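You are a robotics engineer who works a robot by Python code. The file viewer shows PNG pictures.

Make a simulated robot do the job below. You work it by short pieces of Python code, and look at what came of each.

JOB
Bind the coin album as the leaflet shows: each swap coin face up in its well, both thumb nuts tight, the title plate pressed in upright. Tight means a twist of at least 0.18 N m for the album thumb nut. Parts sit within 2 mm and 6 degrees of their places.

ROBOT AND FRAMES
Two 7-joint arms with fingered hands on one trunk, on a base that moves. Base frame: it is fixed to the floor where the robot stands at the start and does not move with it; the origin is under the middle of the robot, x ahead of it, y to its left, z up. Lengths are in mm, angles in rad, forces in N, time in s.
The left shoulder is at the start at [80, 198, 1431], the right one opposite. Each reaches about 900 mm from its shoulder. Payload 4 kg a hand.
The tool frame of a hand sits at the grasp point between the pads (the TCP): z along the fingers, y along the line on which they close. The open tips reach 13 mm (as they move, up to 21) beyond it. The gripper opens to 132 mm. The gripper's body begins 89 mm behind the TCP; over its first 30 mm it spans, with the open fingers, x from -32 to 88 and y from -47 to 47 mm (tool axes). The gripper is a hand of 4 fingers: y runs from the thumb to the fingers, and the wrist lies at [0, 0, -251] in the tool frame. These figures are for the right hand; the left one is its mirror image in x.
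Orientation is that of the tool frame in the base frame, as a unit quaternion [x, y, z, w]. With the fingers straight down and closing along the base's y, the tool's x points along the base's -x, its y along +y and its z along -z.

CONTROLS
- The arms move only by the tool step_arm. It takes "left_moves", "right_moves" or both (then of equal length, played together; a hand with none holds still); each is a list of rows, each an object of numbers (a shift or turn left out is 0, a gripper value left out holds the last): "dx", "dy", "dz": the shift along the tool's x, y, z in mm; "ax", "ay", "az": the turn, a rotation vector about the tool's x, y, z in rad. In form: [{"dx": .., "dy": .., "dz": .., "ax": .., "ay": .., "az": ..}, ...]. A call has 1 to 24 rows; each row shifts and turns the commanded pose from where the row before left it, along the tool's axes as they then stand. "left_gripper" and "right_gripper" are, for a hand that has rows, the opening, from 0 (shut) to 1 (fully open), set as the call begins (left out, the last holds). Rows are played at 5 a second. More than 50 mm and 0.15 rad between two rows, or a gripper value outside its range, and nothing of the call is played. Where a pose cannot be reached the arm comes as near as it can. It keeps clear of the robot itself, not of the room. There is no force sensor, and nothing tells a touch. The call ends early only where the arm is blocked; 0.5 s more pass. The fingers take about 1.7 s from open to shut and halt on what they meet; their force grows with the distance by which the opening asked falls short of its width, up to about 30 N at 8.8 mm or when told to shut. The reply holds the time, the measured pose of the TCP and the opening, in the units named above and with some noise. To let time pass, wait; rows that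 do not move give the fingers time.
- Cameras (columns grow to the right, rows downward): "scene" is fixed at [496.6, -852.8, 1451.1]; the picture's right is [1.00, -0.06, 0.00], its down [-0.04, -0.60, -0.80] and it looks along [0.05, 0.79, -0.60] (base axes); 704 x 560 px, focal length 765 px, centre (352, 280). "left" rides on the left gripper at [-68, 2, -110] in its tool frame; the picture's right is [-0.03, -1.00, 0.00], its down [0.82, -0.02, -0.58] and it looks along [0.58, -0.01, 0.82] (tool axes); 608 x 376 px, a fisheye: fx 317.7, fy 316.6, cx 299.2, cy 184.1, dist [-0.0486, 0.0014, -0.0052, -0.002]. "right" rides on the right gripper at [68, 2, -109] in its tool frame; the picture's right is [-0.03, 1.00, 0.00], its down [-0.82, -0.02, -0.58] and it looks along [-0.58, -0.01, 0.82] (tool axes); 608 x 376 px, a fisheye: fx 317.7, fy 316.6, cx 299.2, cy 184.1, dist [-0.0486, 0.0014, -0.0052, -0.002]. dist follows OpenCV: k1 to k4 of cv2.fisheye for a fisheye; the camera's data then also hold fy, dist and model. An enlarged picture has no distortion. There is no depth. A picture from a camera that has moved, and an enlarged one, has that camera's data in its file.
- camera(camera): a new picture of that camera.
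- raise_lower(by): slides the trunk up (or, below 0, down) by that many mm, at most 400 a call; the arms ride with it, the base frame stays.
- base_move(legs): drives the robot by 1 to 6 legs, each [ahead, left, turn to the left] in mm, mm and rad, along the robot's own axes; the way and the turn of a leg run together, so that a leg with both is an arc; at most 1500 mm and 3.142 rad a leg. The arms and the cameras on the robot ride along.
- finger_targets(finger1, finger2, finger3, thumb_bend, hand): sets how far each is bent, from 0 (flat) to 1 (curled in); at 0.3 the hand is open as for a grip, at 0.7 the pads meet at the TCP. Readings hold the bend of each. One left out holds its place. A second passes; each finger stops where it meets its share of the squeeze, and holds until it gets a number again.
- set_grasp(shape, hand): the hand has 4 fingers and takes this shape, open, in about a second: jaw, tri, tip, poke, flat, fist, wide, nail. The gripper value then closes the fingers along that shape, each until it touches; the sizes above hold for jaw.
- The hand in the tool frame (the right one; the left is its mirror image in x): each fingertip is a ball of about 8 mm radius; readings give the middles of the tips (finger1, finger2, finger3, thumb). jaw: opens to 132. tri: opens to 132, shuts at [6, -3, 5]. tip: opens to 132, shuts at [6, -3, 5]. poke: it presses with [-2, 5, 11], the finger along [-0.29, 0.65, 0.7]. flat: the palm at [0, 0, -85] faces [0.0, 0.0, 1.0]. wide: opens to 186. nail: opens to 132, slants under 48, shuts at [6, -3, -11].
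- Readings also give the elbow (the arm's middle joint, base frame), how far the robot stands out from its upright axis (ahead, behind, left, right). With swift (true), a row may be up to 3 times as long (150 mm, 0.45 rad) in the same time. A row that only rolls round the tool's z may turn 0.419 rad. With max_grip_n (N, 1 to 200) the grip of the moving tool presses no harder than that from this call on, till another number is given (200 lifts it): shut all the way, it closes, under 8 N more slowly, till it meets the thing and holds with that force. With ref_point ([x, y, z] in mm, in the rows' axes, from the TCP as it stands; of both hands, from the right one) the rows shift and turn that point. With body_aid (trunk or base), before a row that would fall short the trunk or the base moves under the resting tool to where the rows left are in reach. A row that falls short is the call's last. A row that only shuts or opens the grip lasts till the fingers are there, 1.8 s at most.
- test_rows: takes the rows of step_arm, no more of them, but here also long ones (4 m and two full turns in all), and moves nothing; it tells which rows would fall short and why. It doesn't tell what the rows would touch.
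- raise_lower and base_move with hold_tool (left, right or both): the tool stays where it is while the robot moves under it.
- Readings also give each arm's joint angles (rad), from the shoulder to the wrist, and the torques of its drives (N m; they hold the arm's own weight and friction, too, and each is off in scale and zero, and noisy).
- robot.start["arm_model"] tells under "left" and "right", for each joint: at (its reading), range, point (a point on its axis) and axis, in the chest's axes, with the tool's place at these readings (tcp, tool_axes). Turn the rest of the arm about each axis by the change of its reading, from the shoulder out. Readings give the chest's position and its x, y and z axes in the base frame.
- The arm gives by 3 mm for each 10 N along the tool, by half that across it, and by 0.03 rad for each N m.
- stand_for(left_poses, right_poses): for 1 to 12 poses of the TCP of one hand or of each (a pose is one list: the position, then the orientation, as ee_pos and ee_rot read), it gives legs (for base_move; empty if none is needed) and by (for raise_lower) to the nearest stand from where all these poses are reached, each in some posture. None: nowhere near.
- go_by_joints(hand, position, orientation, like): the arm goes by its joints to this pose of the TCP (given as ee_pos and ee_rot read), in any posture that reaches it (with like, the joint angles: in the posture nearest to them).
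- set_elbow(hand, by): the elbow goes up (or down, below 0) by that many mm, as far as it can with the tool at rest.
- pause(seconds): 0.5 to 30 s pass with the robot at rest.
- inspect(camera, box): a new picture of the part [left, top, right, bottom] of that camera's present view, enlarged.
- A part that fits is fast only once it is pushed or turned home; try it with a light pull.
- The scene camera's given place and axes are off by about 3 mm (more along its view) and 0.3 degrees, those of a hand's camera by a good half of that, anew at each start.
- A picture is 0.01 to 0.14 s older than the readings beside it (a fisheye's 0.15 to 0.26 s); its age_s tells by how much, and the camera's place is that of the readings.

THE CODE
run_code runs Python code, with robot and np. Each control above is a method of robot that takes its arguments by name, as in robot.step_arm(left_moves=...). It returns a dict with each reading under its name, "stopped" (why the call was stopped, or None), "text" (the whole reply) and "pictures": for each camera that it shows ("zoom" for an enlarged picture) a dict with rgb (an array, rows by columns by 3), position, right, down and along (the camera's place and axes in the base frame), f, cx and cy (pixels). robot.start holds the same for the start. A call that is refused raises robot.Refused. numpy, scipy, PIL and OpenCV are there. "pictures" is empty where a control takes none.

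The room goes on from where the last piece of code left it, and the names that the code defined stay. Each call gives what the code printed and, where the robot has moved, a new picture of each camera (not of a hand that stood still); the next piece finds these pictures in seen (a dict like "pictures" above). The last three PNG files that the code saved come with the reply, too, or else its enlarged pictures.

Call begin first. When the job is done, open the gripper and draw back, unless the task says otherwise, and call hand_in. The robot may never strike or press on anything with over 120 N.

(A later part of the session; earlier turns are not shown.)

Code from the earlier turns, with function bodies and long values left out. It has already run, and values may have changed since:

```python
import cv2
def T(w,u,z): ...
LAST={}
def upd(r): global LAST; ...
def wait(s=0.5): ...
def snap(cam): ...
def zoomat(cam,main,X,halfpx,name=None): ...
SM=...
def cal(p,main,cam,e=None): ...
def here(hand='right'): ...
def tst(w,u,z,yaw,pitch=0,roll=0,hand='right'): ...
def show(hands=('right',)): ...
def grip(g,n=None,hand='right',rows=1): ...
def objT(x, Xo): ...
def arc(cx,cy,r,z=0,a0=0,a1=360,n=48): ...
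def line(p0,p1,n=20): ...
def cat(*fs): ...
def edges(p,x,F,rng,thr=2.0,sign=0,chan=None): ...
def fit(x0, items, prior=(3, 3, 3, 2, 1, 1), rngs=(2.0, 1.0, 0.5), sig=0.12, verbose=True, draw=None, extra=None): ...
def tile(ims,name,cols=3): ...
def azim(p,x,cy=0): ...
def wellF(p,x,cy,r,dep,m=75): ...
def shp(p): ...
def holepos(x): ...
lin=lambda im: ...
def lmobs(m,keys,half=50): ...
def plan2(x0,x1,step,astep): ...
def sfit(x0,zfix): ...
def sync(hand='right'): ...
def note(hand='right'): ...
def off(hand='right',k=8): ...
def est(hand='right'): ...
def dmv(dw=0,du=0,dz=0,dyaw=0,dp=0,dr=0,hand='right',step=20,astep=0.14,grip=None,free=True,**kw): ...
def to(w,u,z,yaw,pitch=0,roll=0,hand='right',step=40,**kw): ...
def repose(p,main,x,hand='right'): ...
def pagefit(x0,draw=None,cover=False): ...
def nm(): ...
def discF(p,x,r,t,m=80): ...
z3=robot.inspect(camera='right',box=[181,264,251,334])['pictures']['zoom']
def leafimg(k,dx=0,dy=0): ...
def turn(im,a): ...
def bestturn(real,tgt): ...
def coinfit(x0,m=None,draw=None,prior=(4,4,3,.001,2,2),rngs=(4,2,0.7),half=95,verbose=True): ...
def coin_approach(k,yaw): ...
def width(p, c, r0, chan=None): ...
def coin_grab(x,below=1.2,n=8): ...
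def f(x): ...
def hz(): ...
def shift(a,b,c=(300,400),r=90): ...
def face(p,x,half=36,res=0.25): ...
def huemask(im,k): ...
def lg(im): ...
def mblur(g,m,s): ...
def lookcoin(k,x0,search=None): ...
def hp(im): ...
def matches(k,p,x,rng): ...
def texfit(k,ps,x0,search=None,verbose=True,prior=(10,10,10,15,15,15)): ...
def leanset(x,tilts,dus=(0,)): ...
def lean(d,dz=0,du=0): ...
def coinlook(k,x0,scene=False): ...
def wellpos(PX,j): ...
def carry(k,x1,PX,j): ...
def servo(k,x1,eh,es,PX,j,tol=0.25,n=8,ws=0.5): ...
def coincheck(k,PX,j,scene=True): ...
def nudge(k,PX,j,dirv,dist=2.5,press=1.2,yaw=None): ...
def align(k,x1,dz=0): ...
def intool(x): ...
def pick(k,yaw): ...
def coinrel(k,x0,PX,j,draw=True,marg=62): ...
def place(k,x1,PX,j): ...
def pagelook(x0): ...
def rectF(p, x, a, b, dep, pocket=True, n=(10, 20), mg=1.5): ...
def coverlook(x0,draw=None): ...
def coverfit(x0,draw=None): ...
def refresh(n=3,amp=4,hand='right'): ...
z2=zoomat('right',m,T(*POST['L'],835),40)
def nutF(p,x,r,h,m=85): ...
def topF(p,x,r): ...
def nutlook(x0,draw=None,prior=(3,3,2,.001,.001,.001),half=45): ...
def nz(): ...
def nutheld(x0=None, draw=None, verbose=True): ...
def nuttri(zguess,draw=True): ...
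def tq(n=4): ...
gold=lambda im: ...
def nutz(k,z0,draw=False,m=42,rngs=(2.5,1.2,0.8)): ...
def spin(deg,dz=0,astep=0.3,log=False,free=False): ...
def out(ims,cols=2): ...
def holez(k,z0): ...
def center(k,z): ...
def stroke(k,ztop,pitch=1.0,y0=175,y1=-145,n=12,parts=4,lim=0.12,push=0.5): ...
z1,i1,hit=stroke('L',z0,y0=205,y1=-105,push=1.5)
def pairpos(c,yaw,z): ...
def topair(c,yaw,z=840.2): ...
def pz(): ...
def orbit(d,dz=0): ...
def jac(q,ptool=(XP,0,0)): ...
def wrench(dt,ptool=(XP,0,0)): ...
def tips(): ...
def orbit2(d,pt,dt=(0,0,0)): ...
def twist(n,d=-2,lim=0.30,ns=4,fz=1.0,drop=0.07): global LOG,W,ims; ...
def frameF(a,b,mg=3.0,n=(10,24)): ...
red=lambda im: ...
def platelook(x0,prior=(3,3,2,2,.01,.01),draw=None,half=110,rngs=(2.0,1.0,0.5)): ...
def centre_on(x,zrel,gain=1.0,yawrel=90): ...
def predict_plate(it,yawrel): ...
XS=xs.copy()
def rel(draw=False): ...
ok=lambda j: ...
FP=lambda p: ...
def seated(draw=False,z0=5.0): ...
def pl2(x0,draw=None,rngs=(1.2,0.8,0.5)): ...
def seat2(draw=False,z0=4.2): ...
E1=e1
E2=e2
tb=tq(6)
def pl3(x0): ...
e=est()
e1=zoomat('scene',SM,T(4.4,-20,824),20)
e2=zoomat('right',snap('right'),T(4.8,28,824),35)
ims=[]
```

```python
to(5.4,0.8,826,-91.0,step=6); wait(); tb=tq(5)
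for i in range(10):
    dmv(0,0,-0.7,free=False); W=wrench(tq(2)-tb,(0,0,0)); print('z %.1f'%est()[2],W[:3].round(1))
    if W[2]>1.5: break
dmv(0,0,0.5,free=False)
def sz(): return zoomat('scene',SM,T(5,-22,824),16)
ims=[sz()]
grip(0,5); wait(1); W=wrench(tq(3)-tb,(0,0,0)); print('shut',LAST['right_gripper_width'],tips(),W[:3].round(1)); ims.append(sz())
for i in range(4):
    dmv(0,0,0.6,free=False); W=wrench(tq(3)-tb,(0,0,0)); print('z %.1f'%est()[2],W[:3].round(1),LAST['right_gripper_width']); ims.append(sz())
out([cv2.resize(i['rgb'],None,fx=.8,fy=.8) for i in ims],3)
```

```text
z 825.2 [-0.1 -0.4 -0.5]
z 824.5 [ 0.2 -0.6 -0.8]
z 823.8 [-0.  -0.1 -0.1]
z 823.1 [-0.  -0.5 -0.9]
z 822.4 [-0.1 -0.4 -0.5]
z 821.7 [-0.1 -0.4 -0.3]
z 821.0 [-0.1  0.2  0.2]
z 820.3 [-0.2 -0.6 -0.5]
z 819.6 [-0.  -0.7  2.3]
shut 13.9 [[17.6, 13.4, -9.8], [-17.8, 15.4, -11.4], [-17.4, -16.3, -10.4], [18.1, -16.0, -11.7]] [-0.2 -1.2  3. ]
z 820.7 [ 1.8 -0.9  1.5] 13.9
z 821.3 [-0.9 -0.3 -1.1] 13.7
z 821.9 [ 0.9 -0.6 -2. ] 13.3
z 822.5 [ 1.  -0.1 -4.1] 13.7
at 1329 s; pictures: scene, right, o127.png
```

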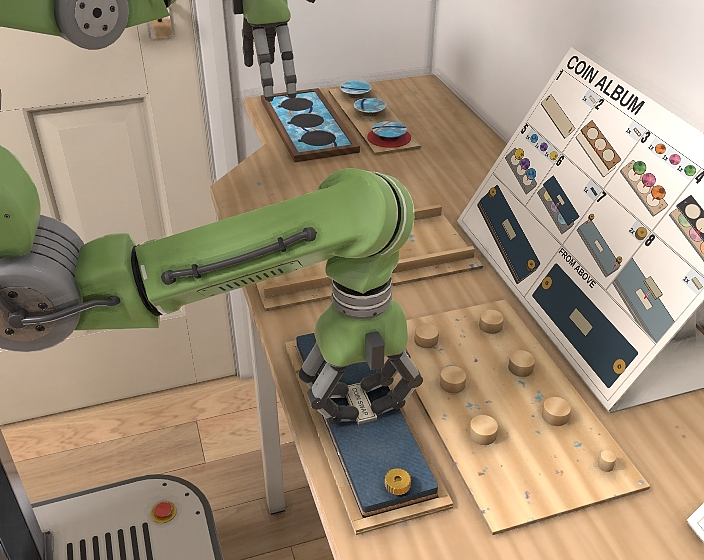

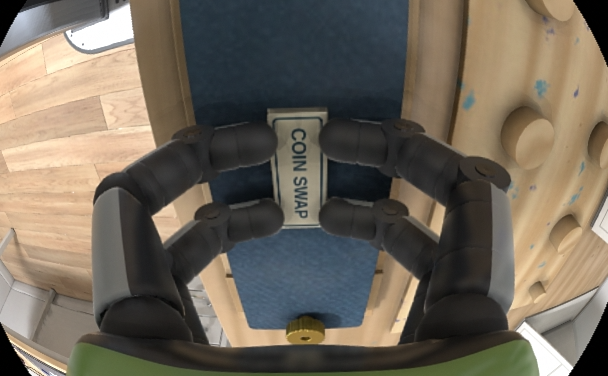

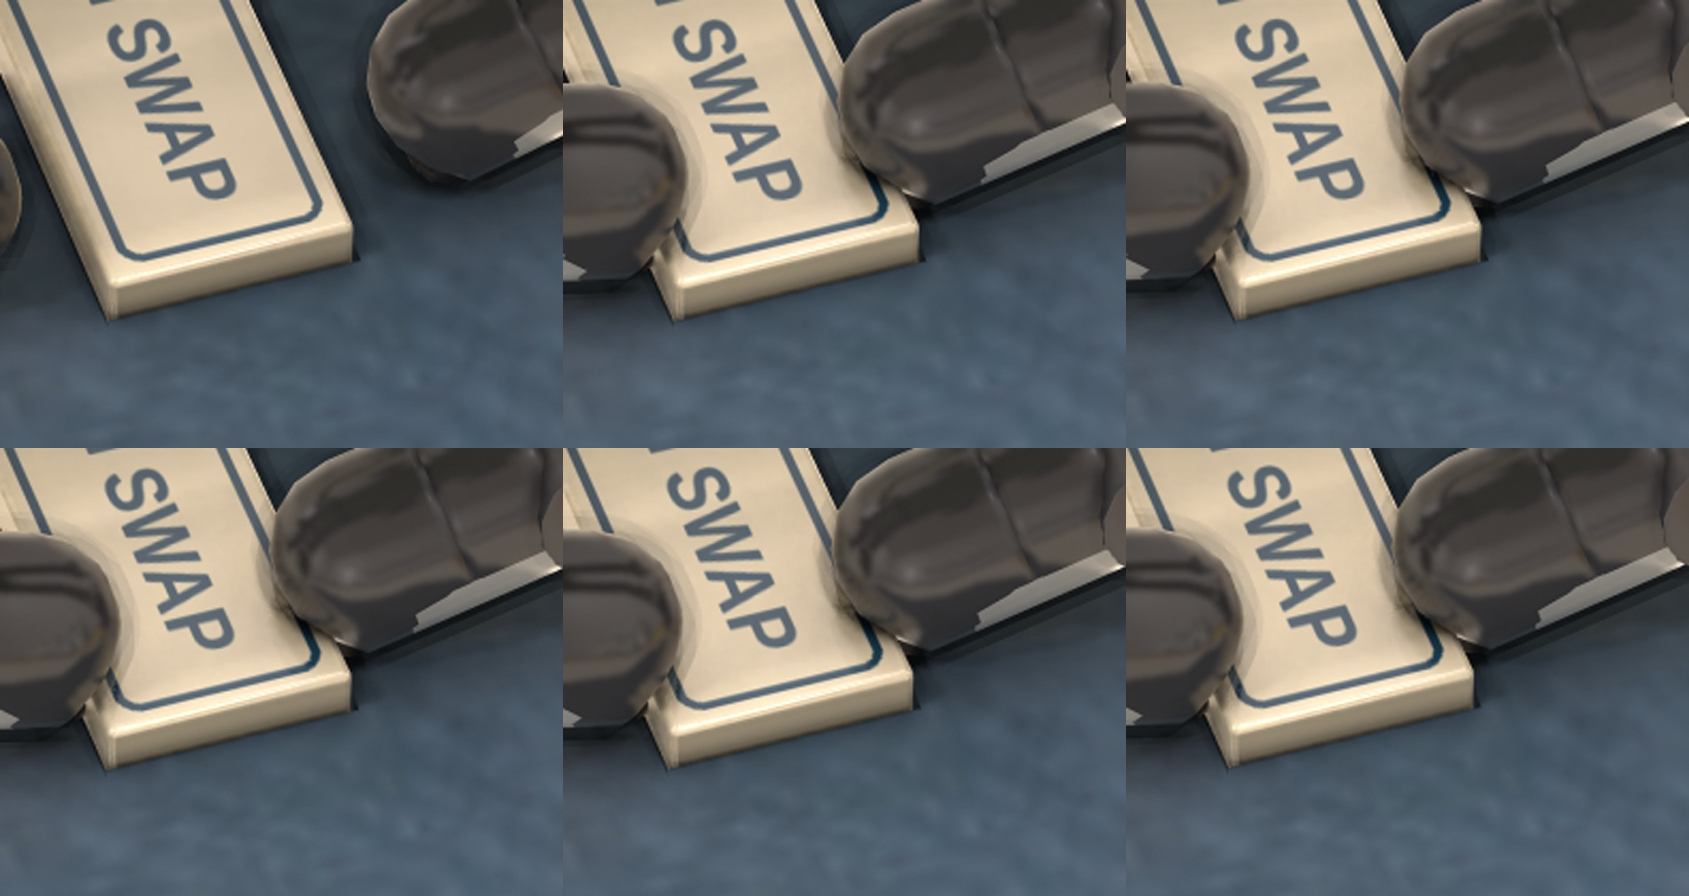

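```python
W=wrench(tq(4)-tb,(0,0,0)); print('still pulling',W[:3].round(1))
dmv(0,0,-1.5,step=0.75,free=False); wait(); print(wrench(tq(2)-tb,(0,0,0))[:3].round(1))
grip(34/132,30); wait(1)
dmv(0,0,30,step=6,free=False)
upd(robot.set_grasp(shape='jaw',hand='right')); grip(1.0)
to(4.8,0.8,900,-91,step=10); wait()
m=snap('right'); hp=repose(zoomat('right',m,T(5,0,825),60),m,est())
to(-60,0,990,-45,step=20); to(-110,-10,1020,0,step=25); wait()
s=snap('scene'); m=snap('right')
z1=robot.inspect(camera='scene',box=[270,305,470,545])['pictures']['zoom']
z2=zoomat('scene',SM,T(4,-119,825),50); z3=zoomat('scene',SM,T(6,119,825),45)
for k in 'LR': print(k,nutz(k,837.2)[0])
print('plate',(fit(np.r_[XS[:2],827.4,XS[3:]],FP(cal(zoomat('scene',SM,T(4.4,0,826),35),SM,'scene')),prior=(3,3,.001,2,.01,3),rngs=(1.4,0.8,0.5))-XS).round(2))
show(('right','left'))
out([z1,hp,z2,z3],2)
```

```text
still pulling [ 0.9 -0.3 -4.4]
[ 1.7 -0.4 -2. ]
[('right hand out of reach, approached as far as the arm can', "row 4 (row 4: the arm would meet the robot's body; short by 9.0 mm and 0.07 rad)")]
Traceback (most recent call last):
  File "code153", line 9, in <module>
    to(-60,0,990,-45,step=20); to(-110,-10,1020,0,step=25); wait()
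    ~~^^^^^^^^^^^^^^^^^^^^^^^
  File "code30", line 25, in to
    return dmv(*(np.array([w,u,z,yaw,pitch,roll],float)-est(hand)),hand=hand,step=step,**kw)
  File "code30", line 21, in dmv
    print(ex); sync(hand); raise RuntimeError('fell short')
                           ^^^^^^^^^^^^^^^^^^^^^^^^^^^^^^^^
RuntimeError: fell short
at 1341 s; pictures: scene, right, 2629_zoom.png
```

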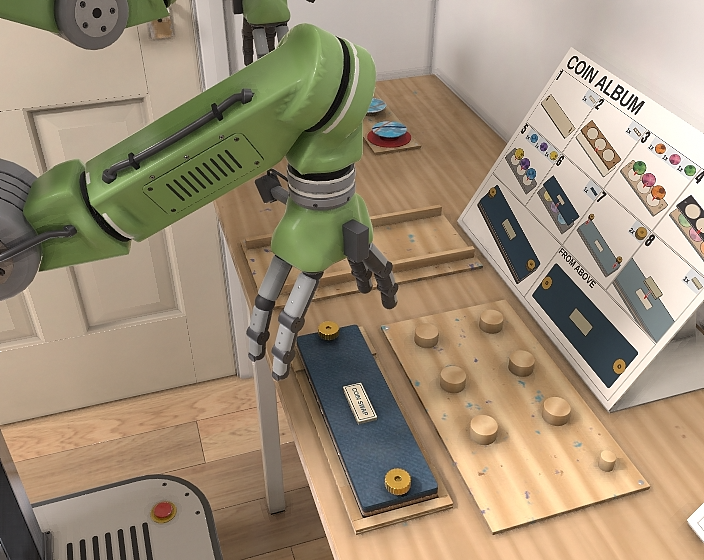

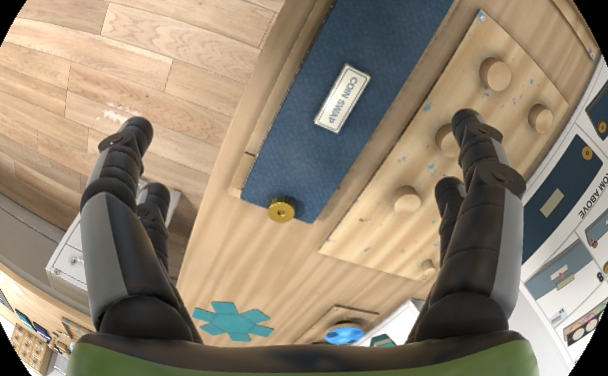

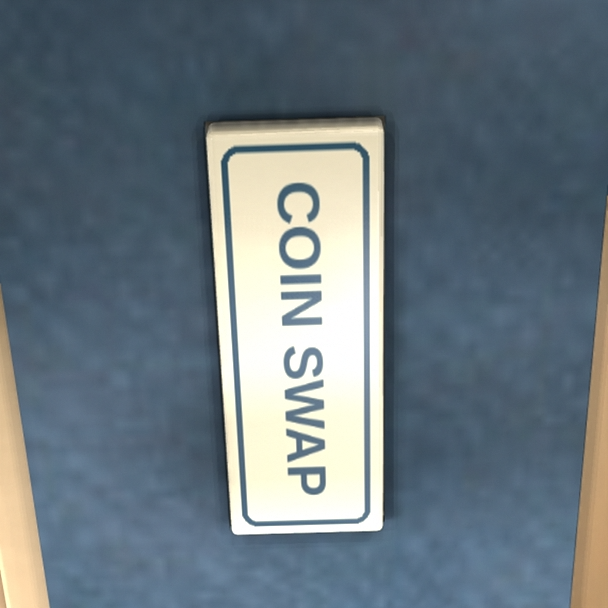

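```python
show(('right','left'))
e=est(); tst(30,20,1010,e[3])
to(30,20,1010,e[3],step=20); wait()
s=snap('scene'); m=snap('right')
z1=robot.inspect(camera='scene',box=[270,305,470,545])['pictures']['zoom']
z2=zoomat('scene',SM,T(4,-119,825),50); z3=zoomat('scene',SM,T(6,119,825),45)
for k in 'LR': print(k,nutz(k,837.2)[0])
print('plate',(fit(np.r_[XS[:2],827.4,XS[3:]],FP(cal(zoomat('scene',SM,T(4.4,0,826),35),SM,'scene')),prior=(3,3,.001,2,.01,3),rngs=(1.4,0.8,0.5))-XS).round(2))
z4=zoomat('scene',SM,T(-20,0,820),45)
out([z1,z4,z2,z3],2)
```

```text
right T [-32.712   0.679 953.2  ] ypr [-64.238   0.048   0.104] w 130.6 q [ 0.176 -0.583  0.881  1.765  1.861  2.847  1.236] tq [ 1.14  3.11  9.17  6.05 -0.03  0.01 -0.28]
left T [ 61.205 619.209 963.5  ] ypr [-0.436 -0.341 -0.043] w 132.0 q [ 0.443 -0.253  1.124  1.065  2.157  2.505 -3.012] tq [ 0.05  9.7  13.01  5.55  0.07 -0.08  0.04]
every row is in reach
L 837.1496528444669
R 837.7376824826084
fit [  4.288   0.711 827.4    -0.749   0.      0.565] n [68, 68] med [0.01, 0.01]
plate [-0.38  0.18  4.2   0.53  0.    0.57]
at 1343 s; pictures: scene, right, o128.png
```

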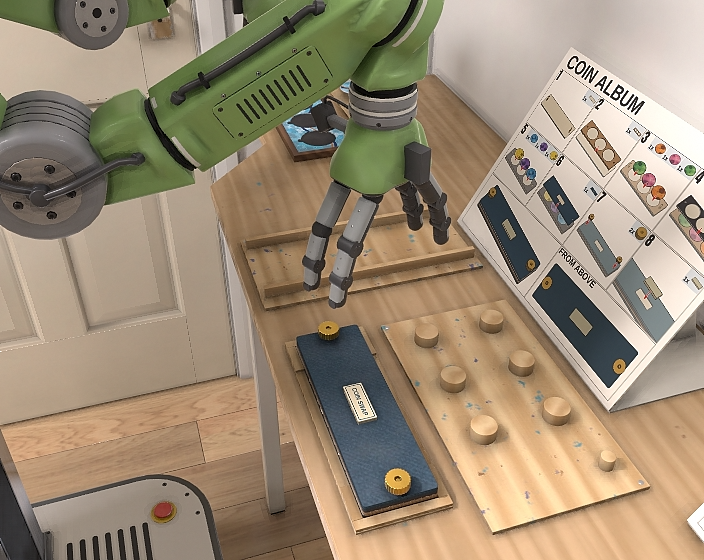

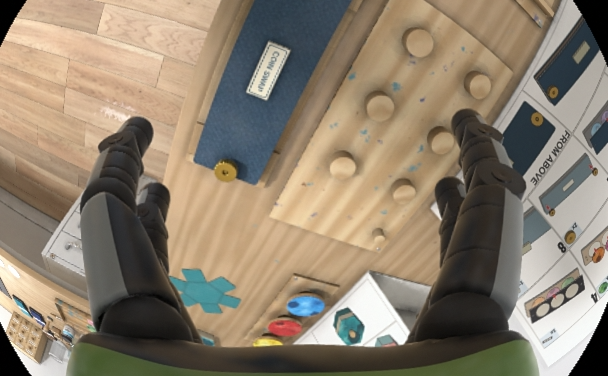

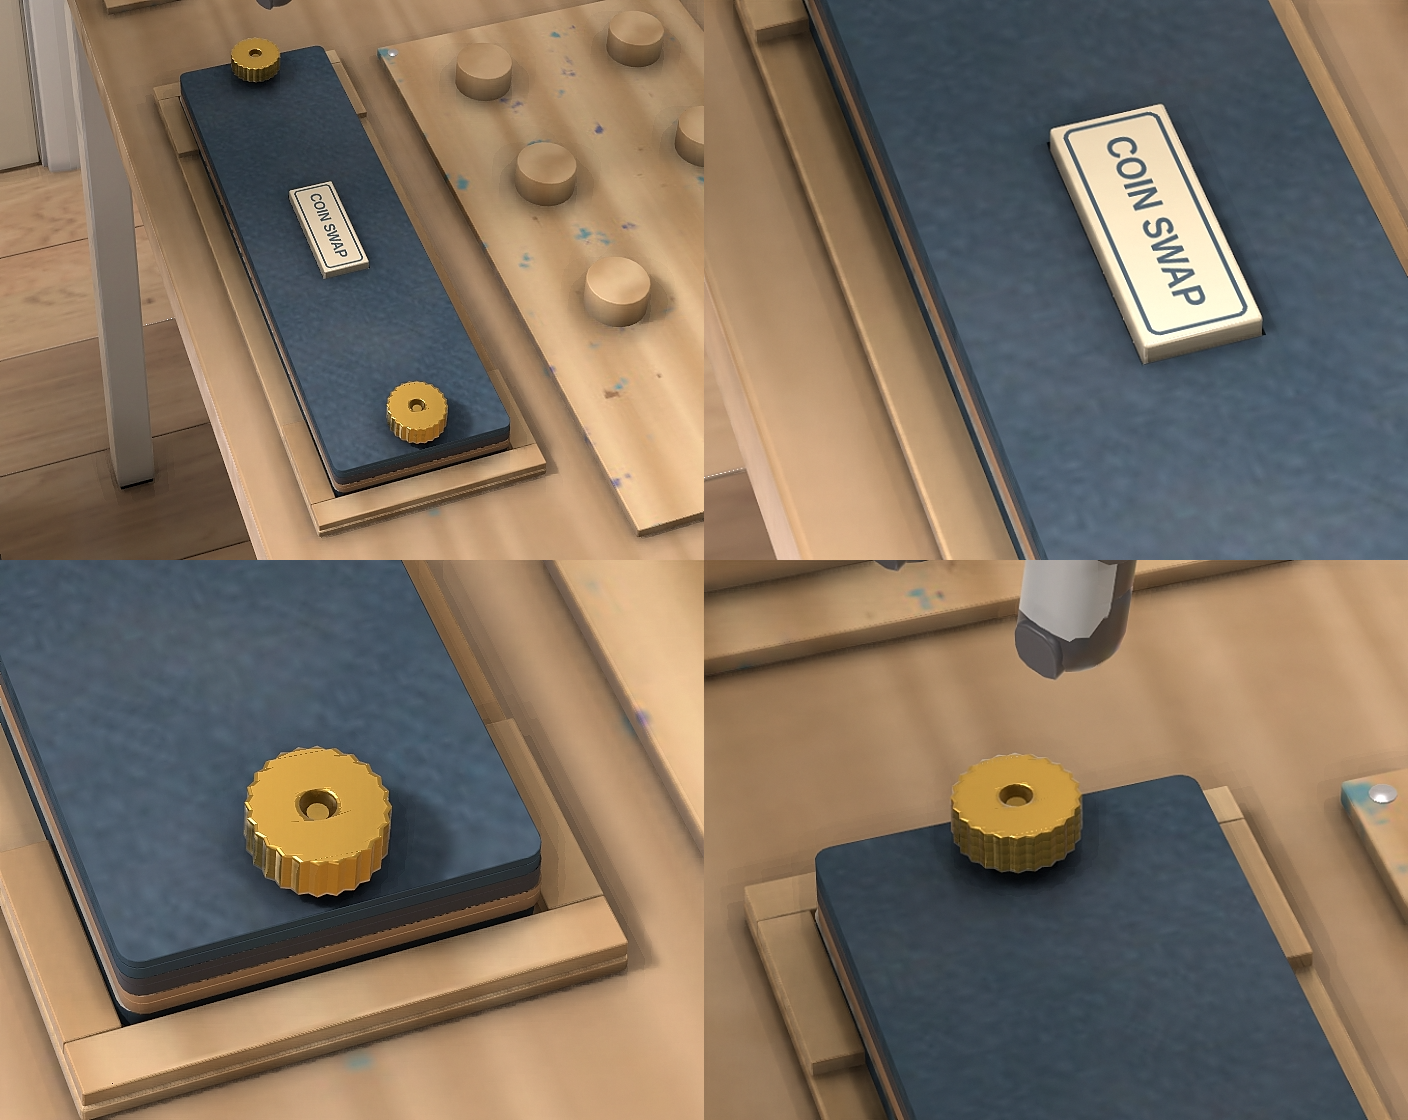

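Request:
hand_in()

```text
Handed in.
```

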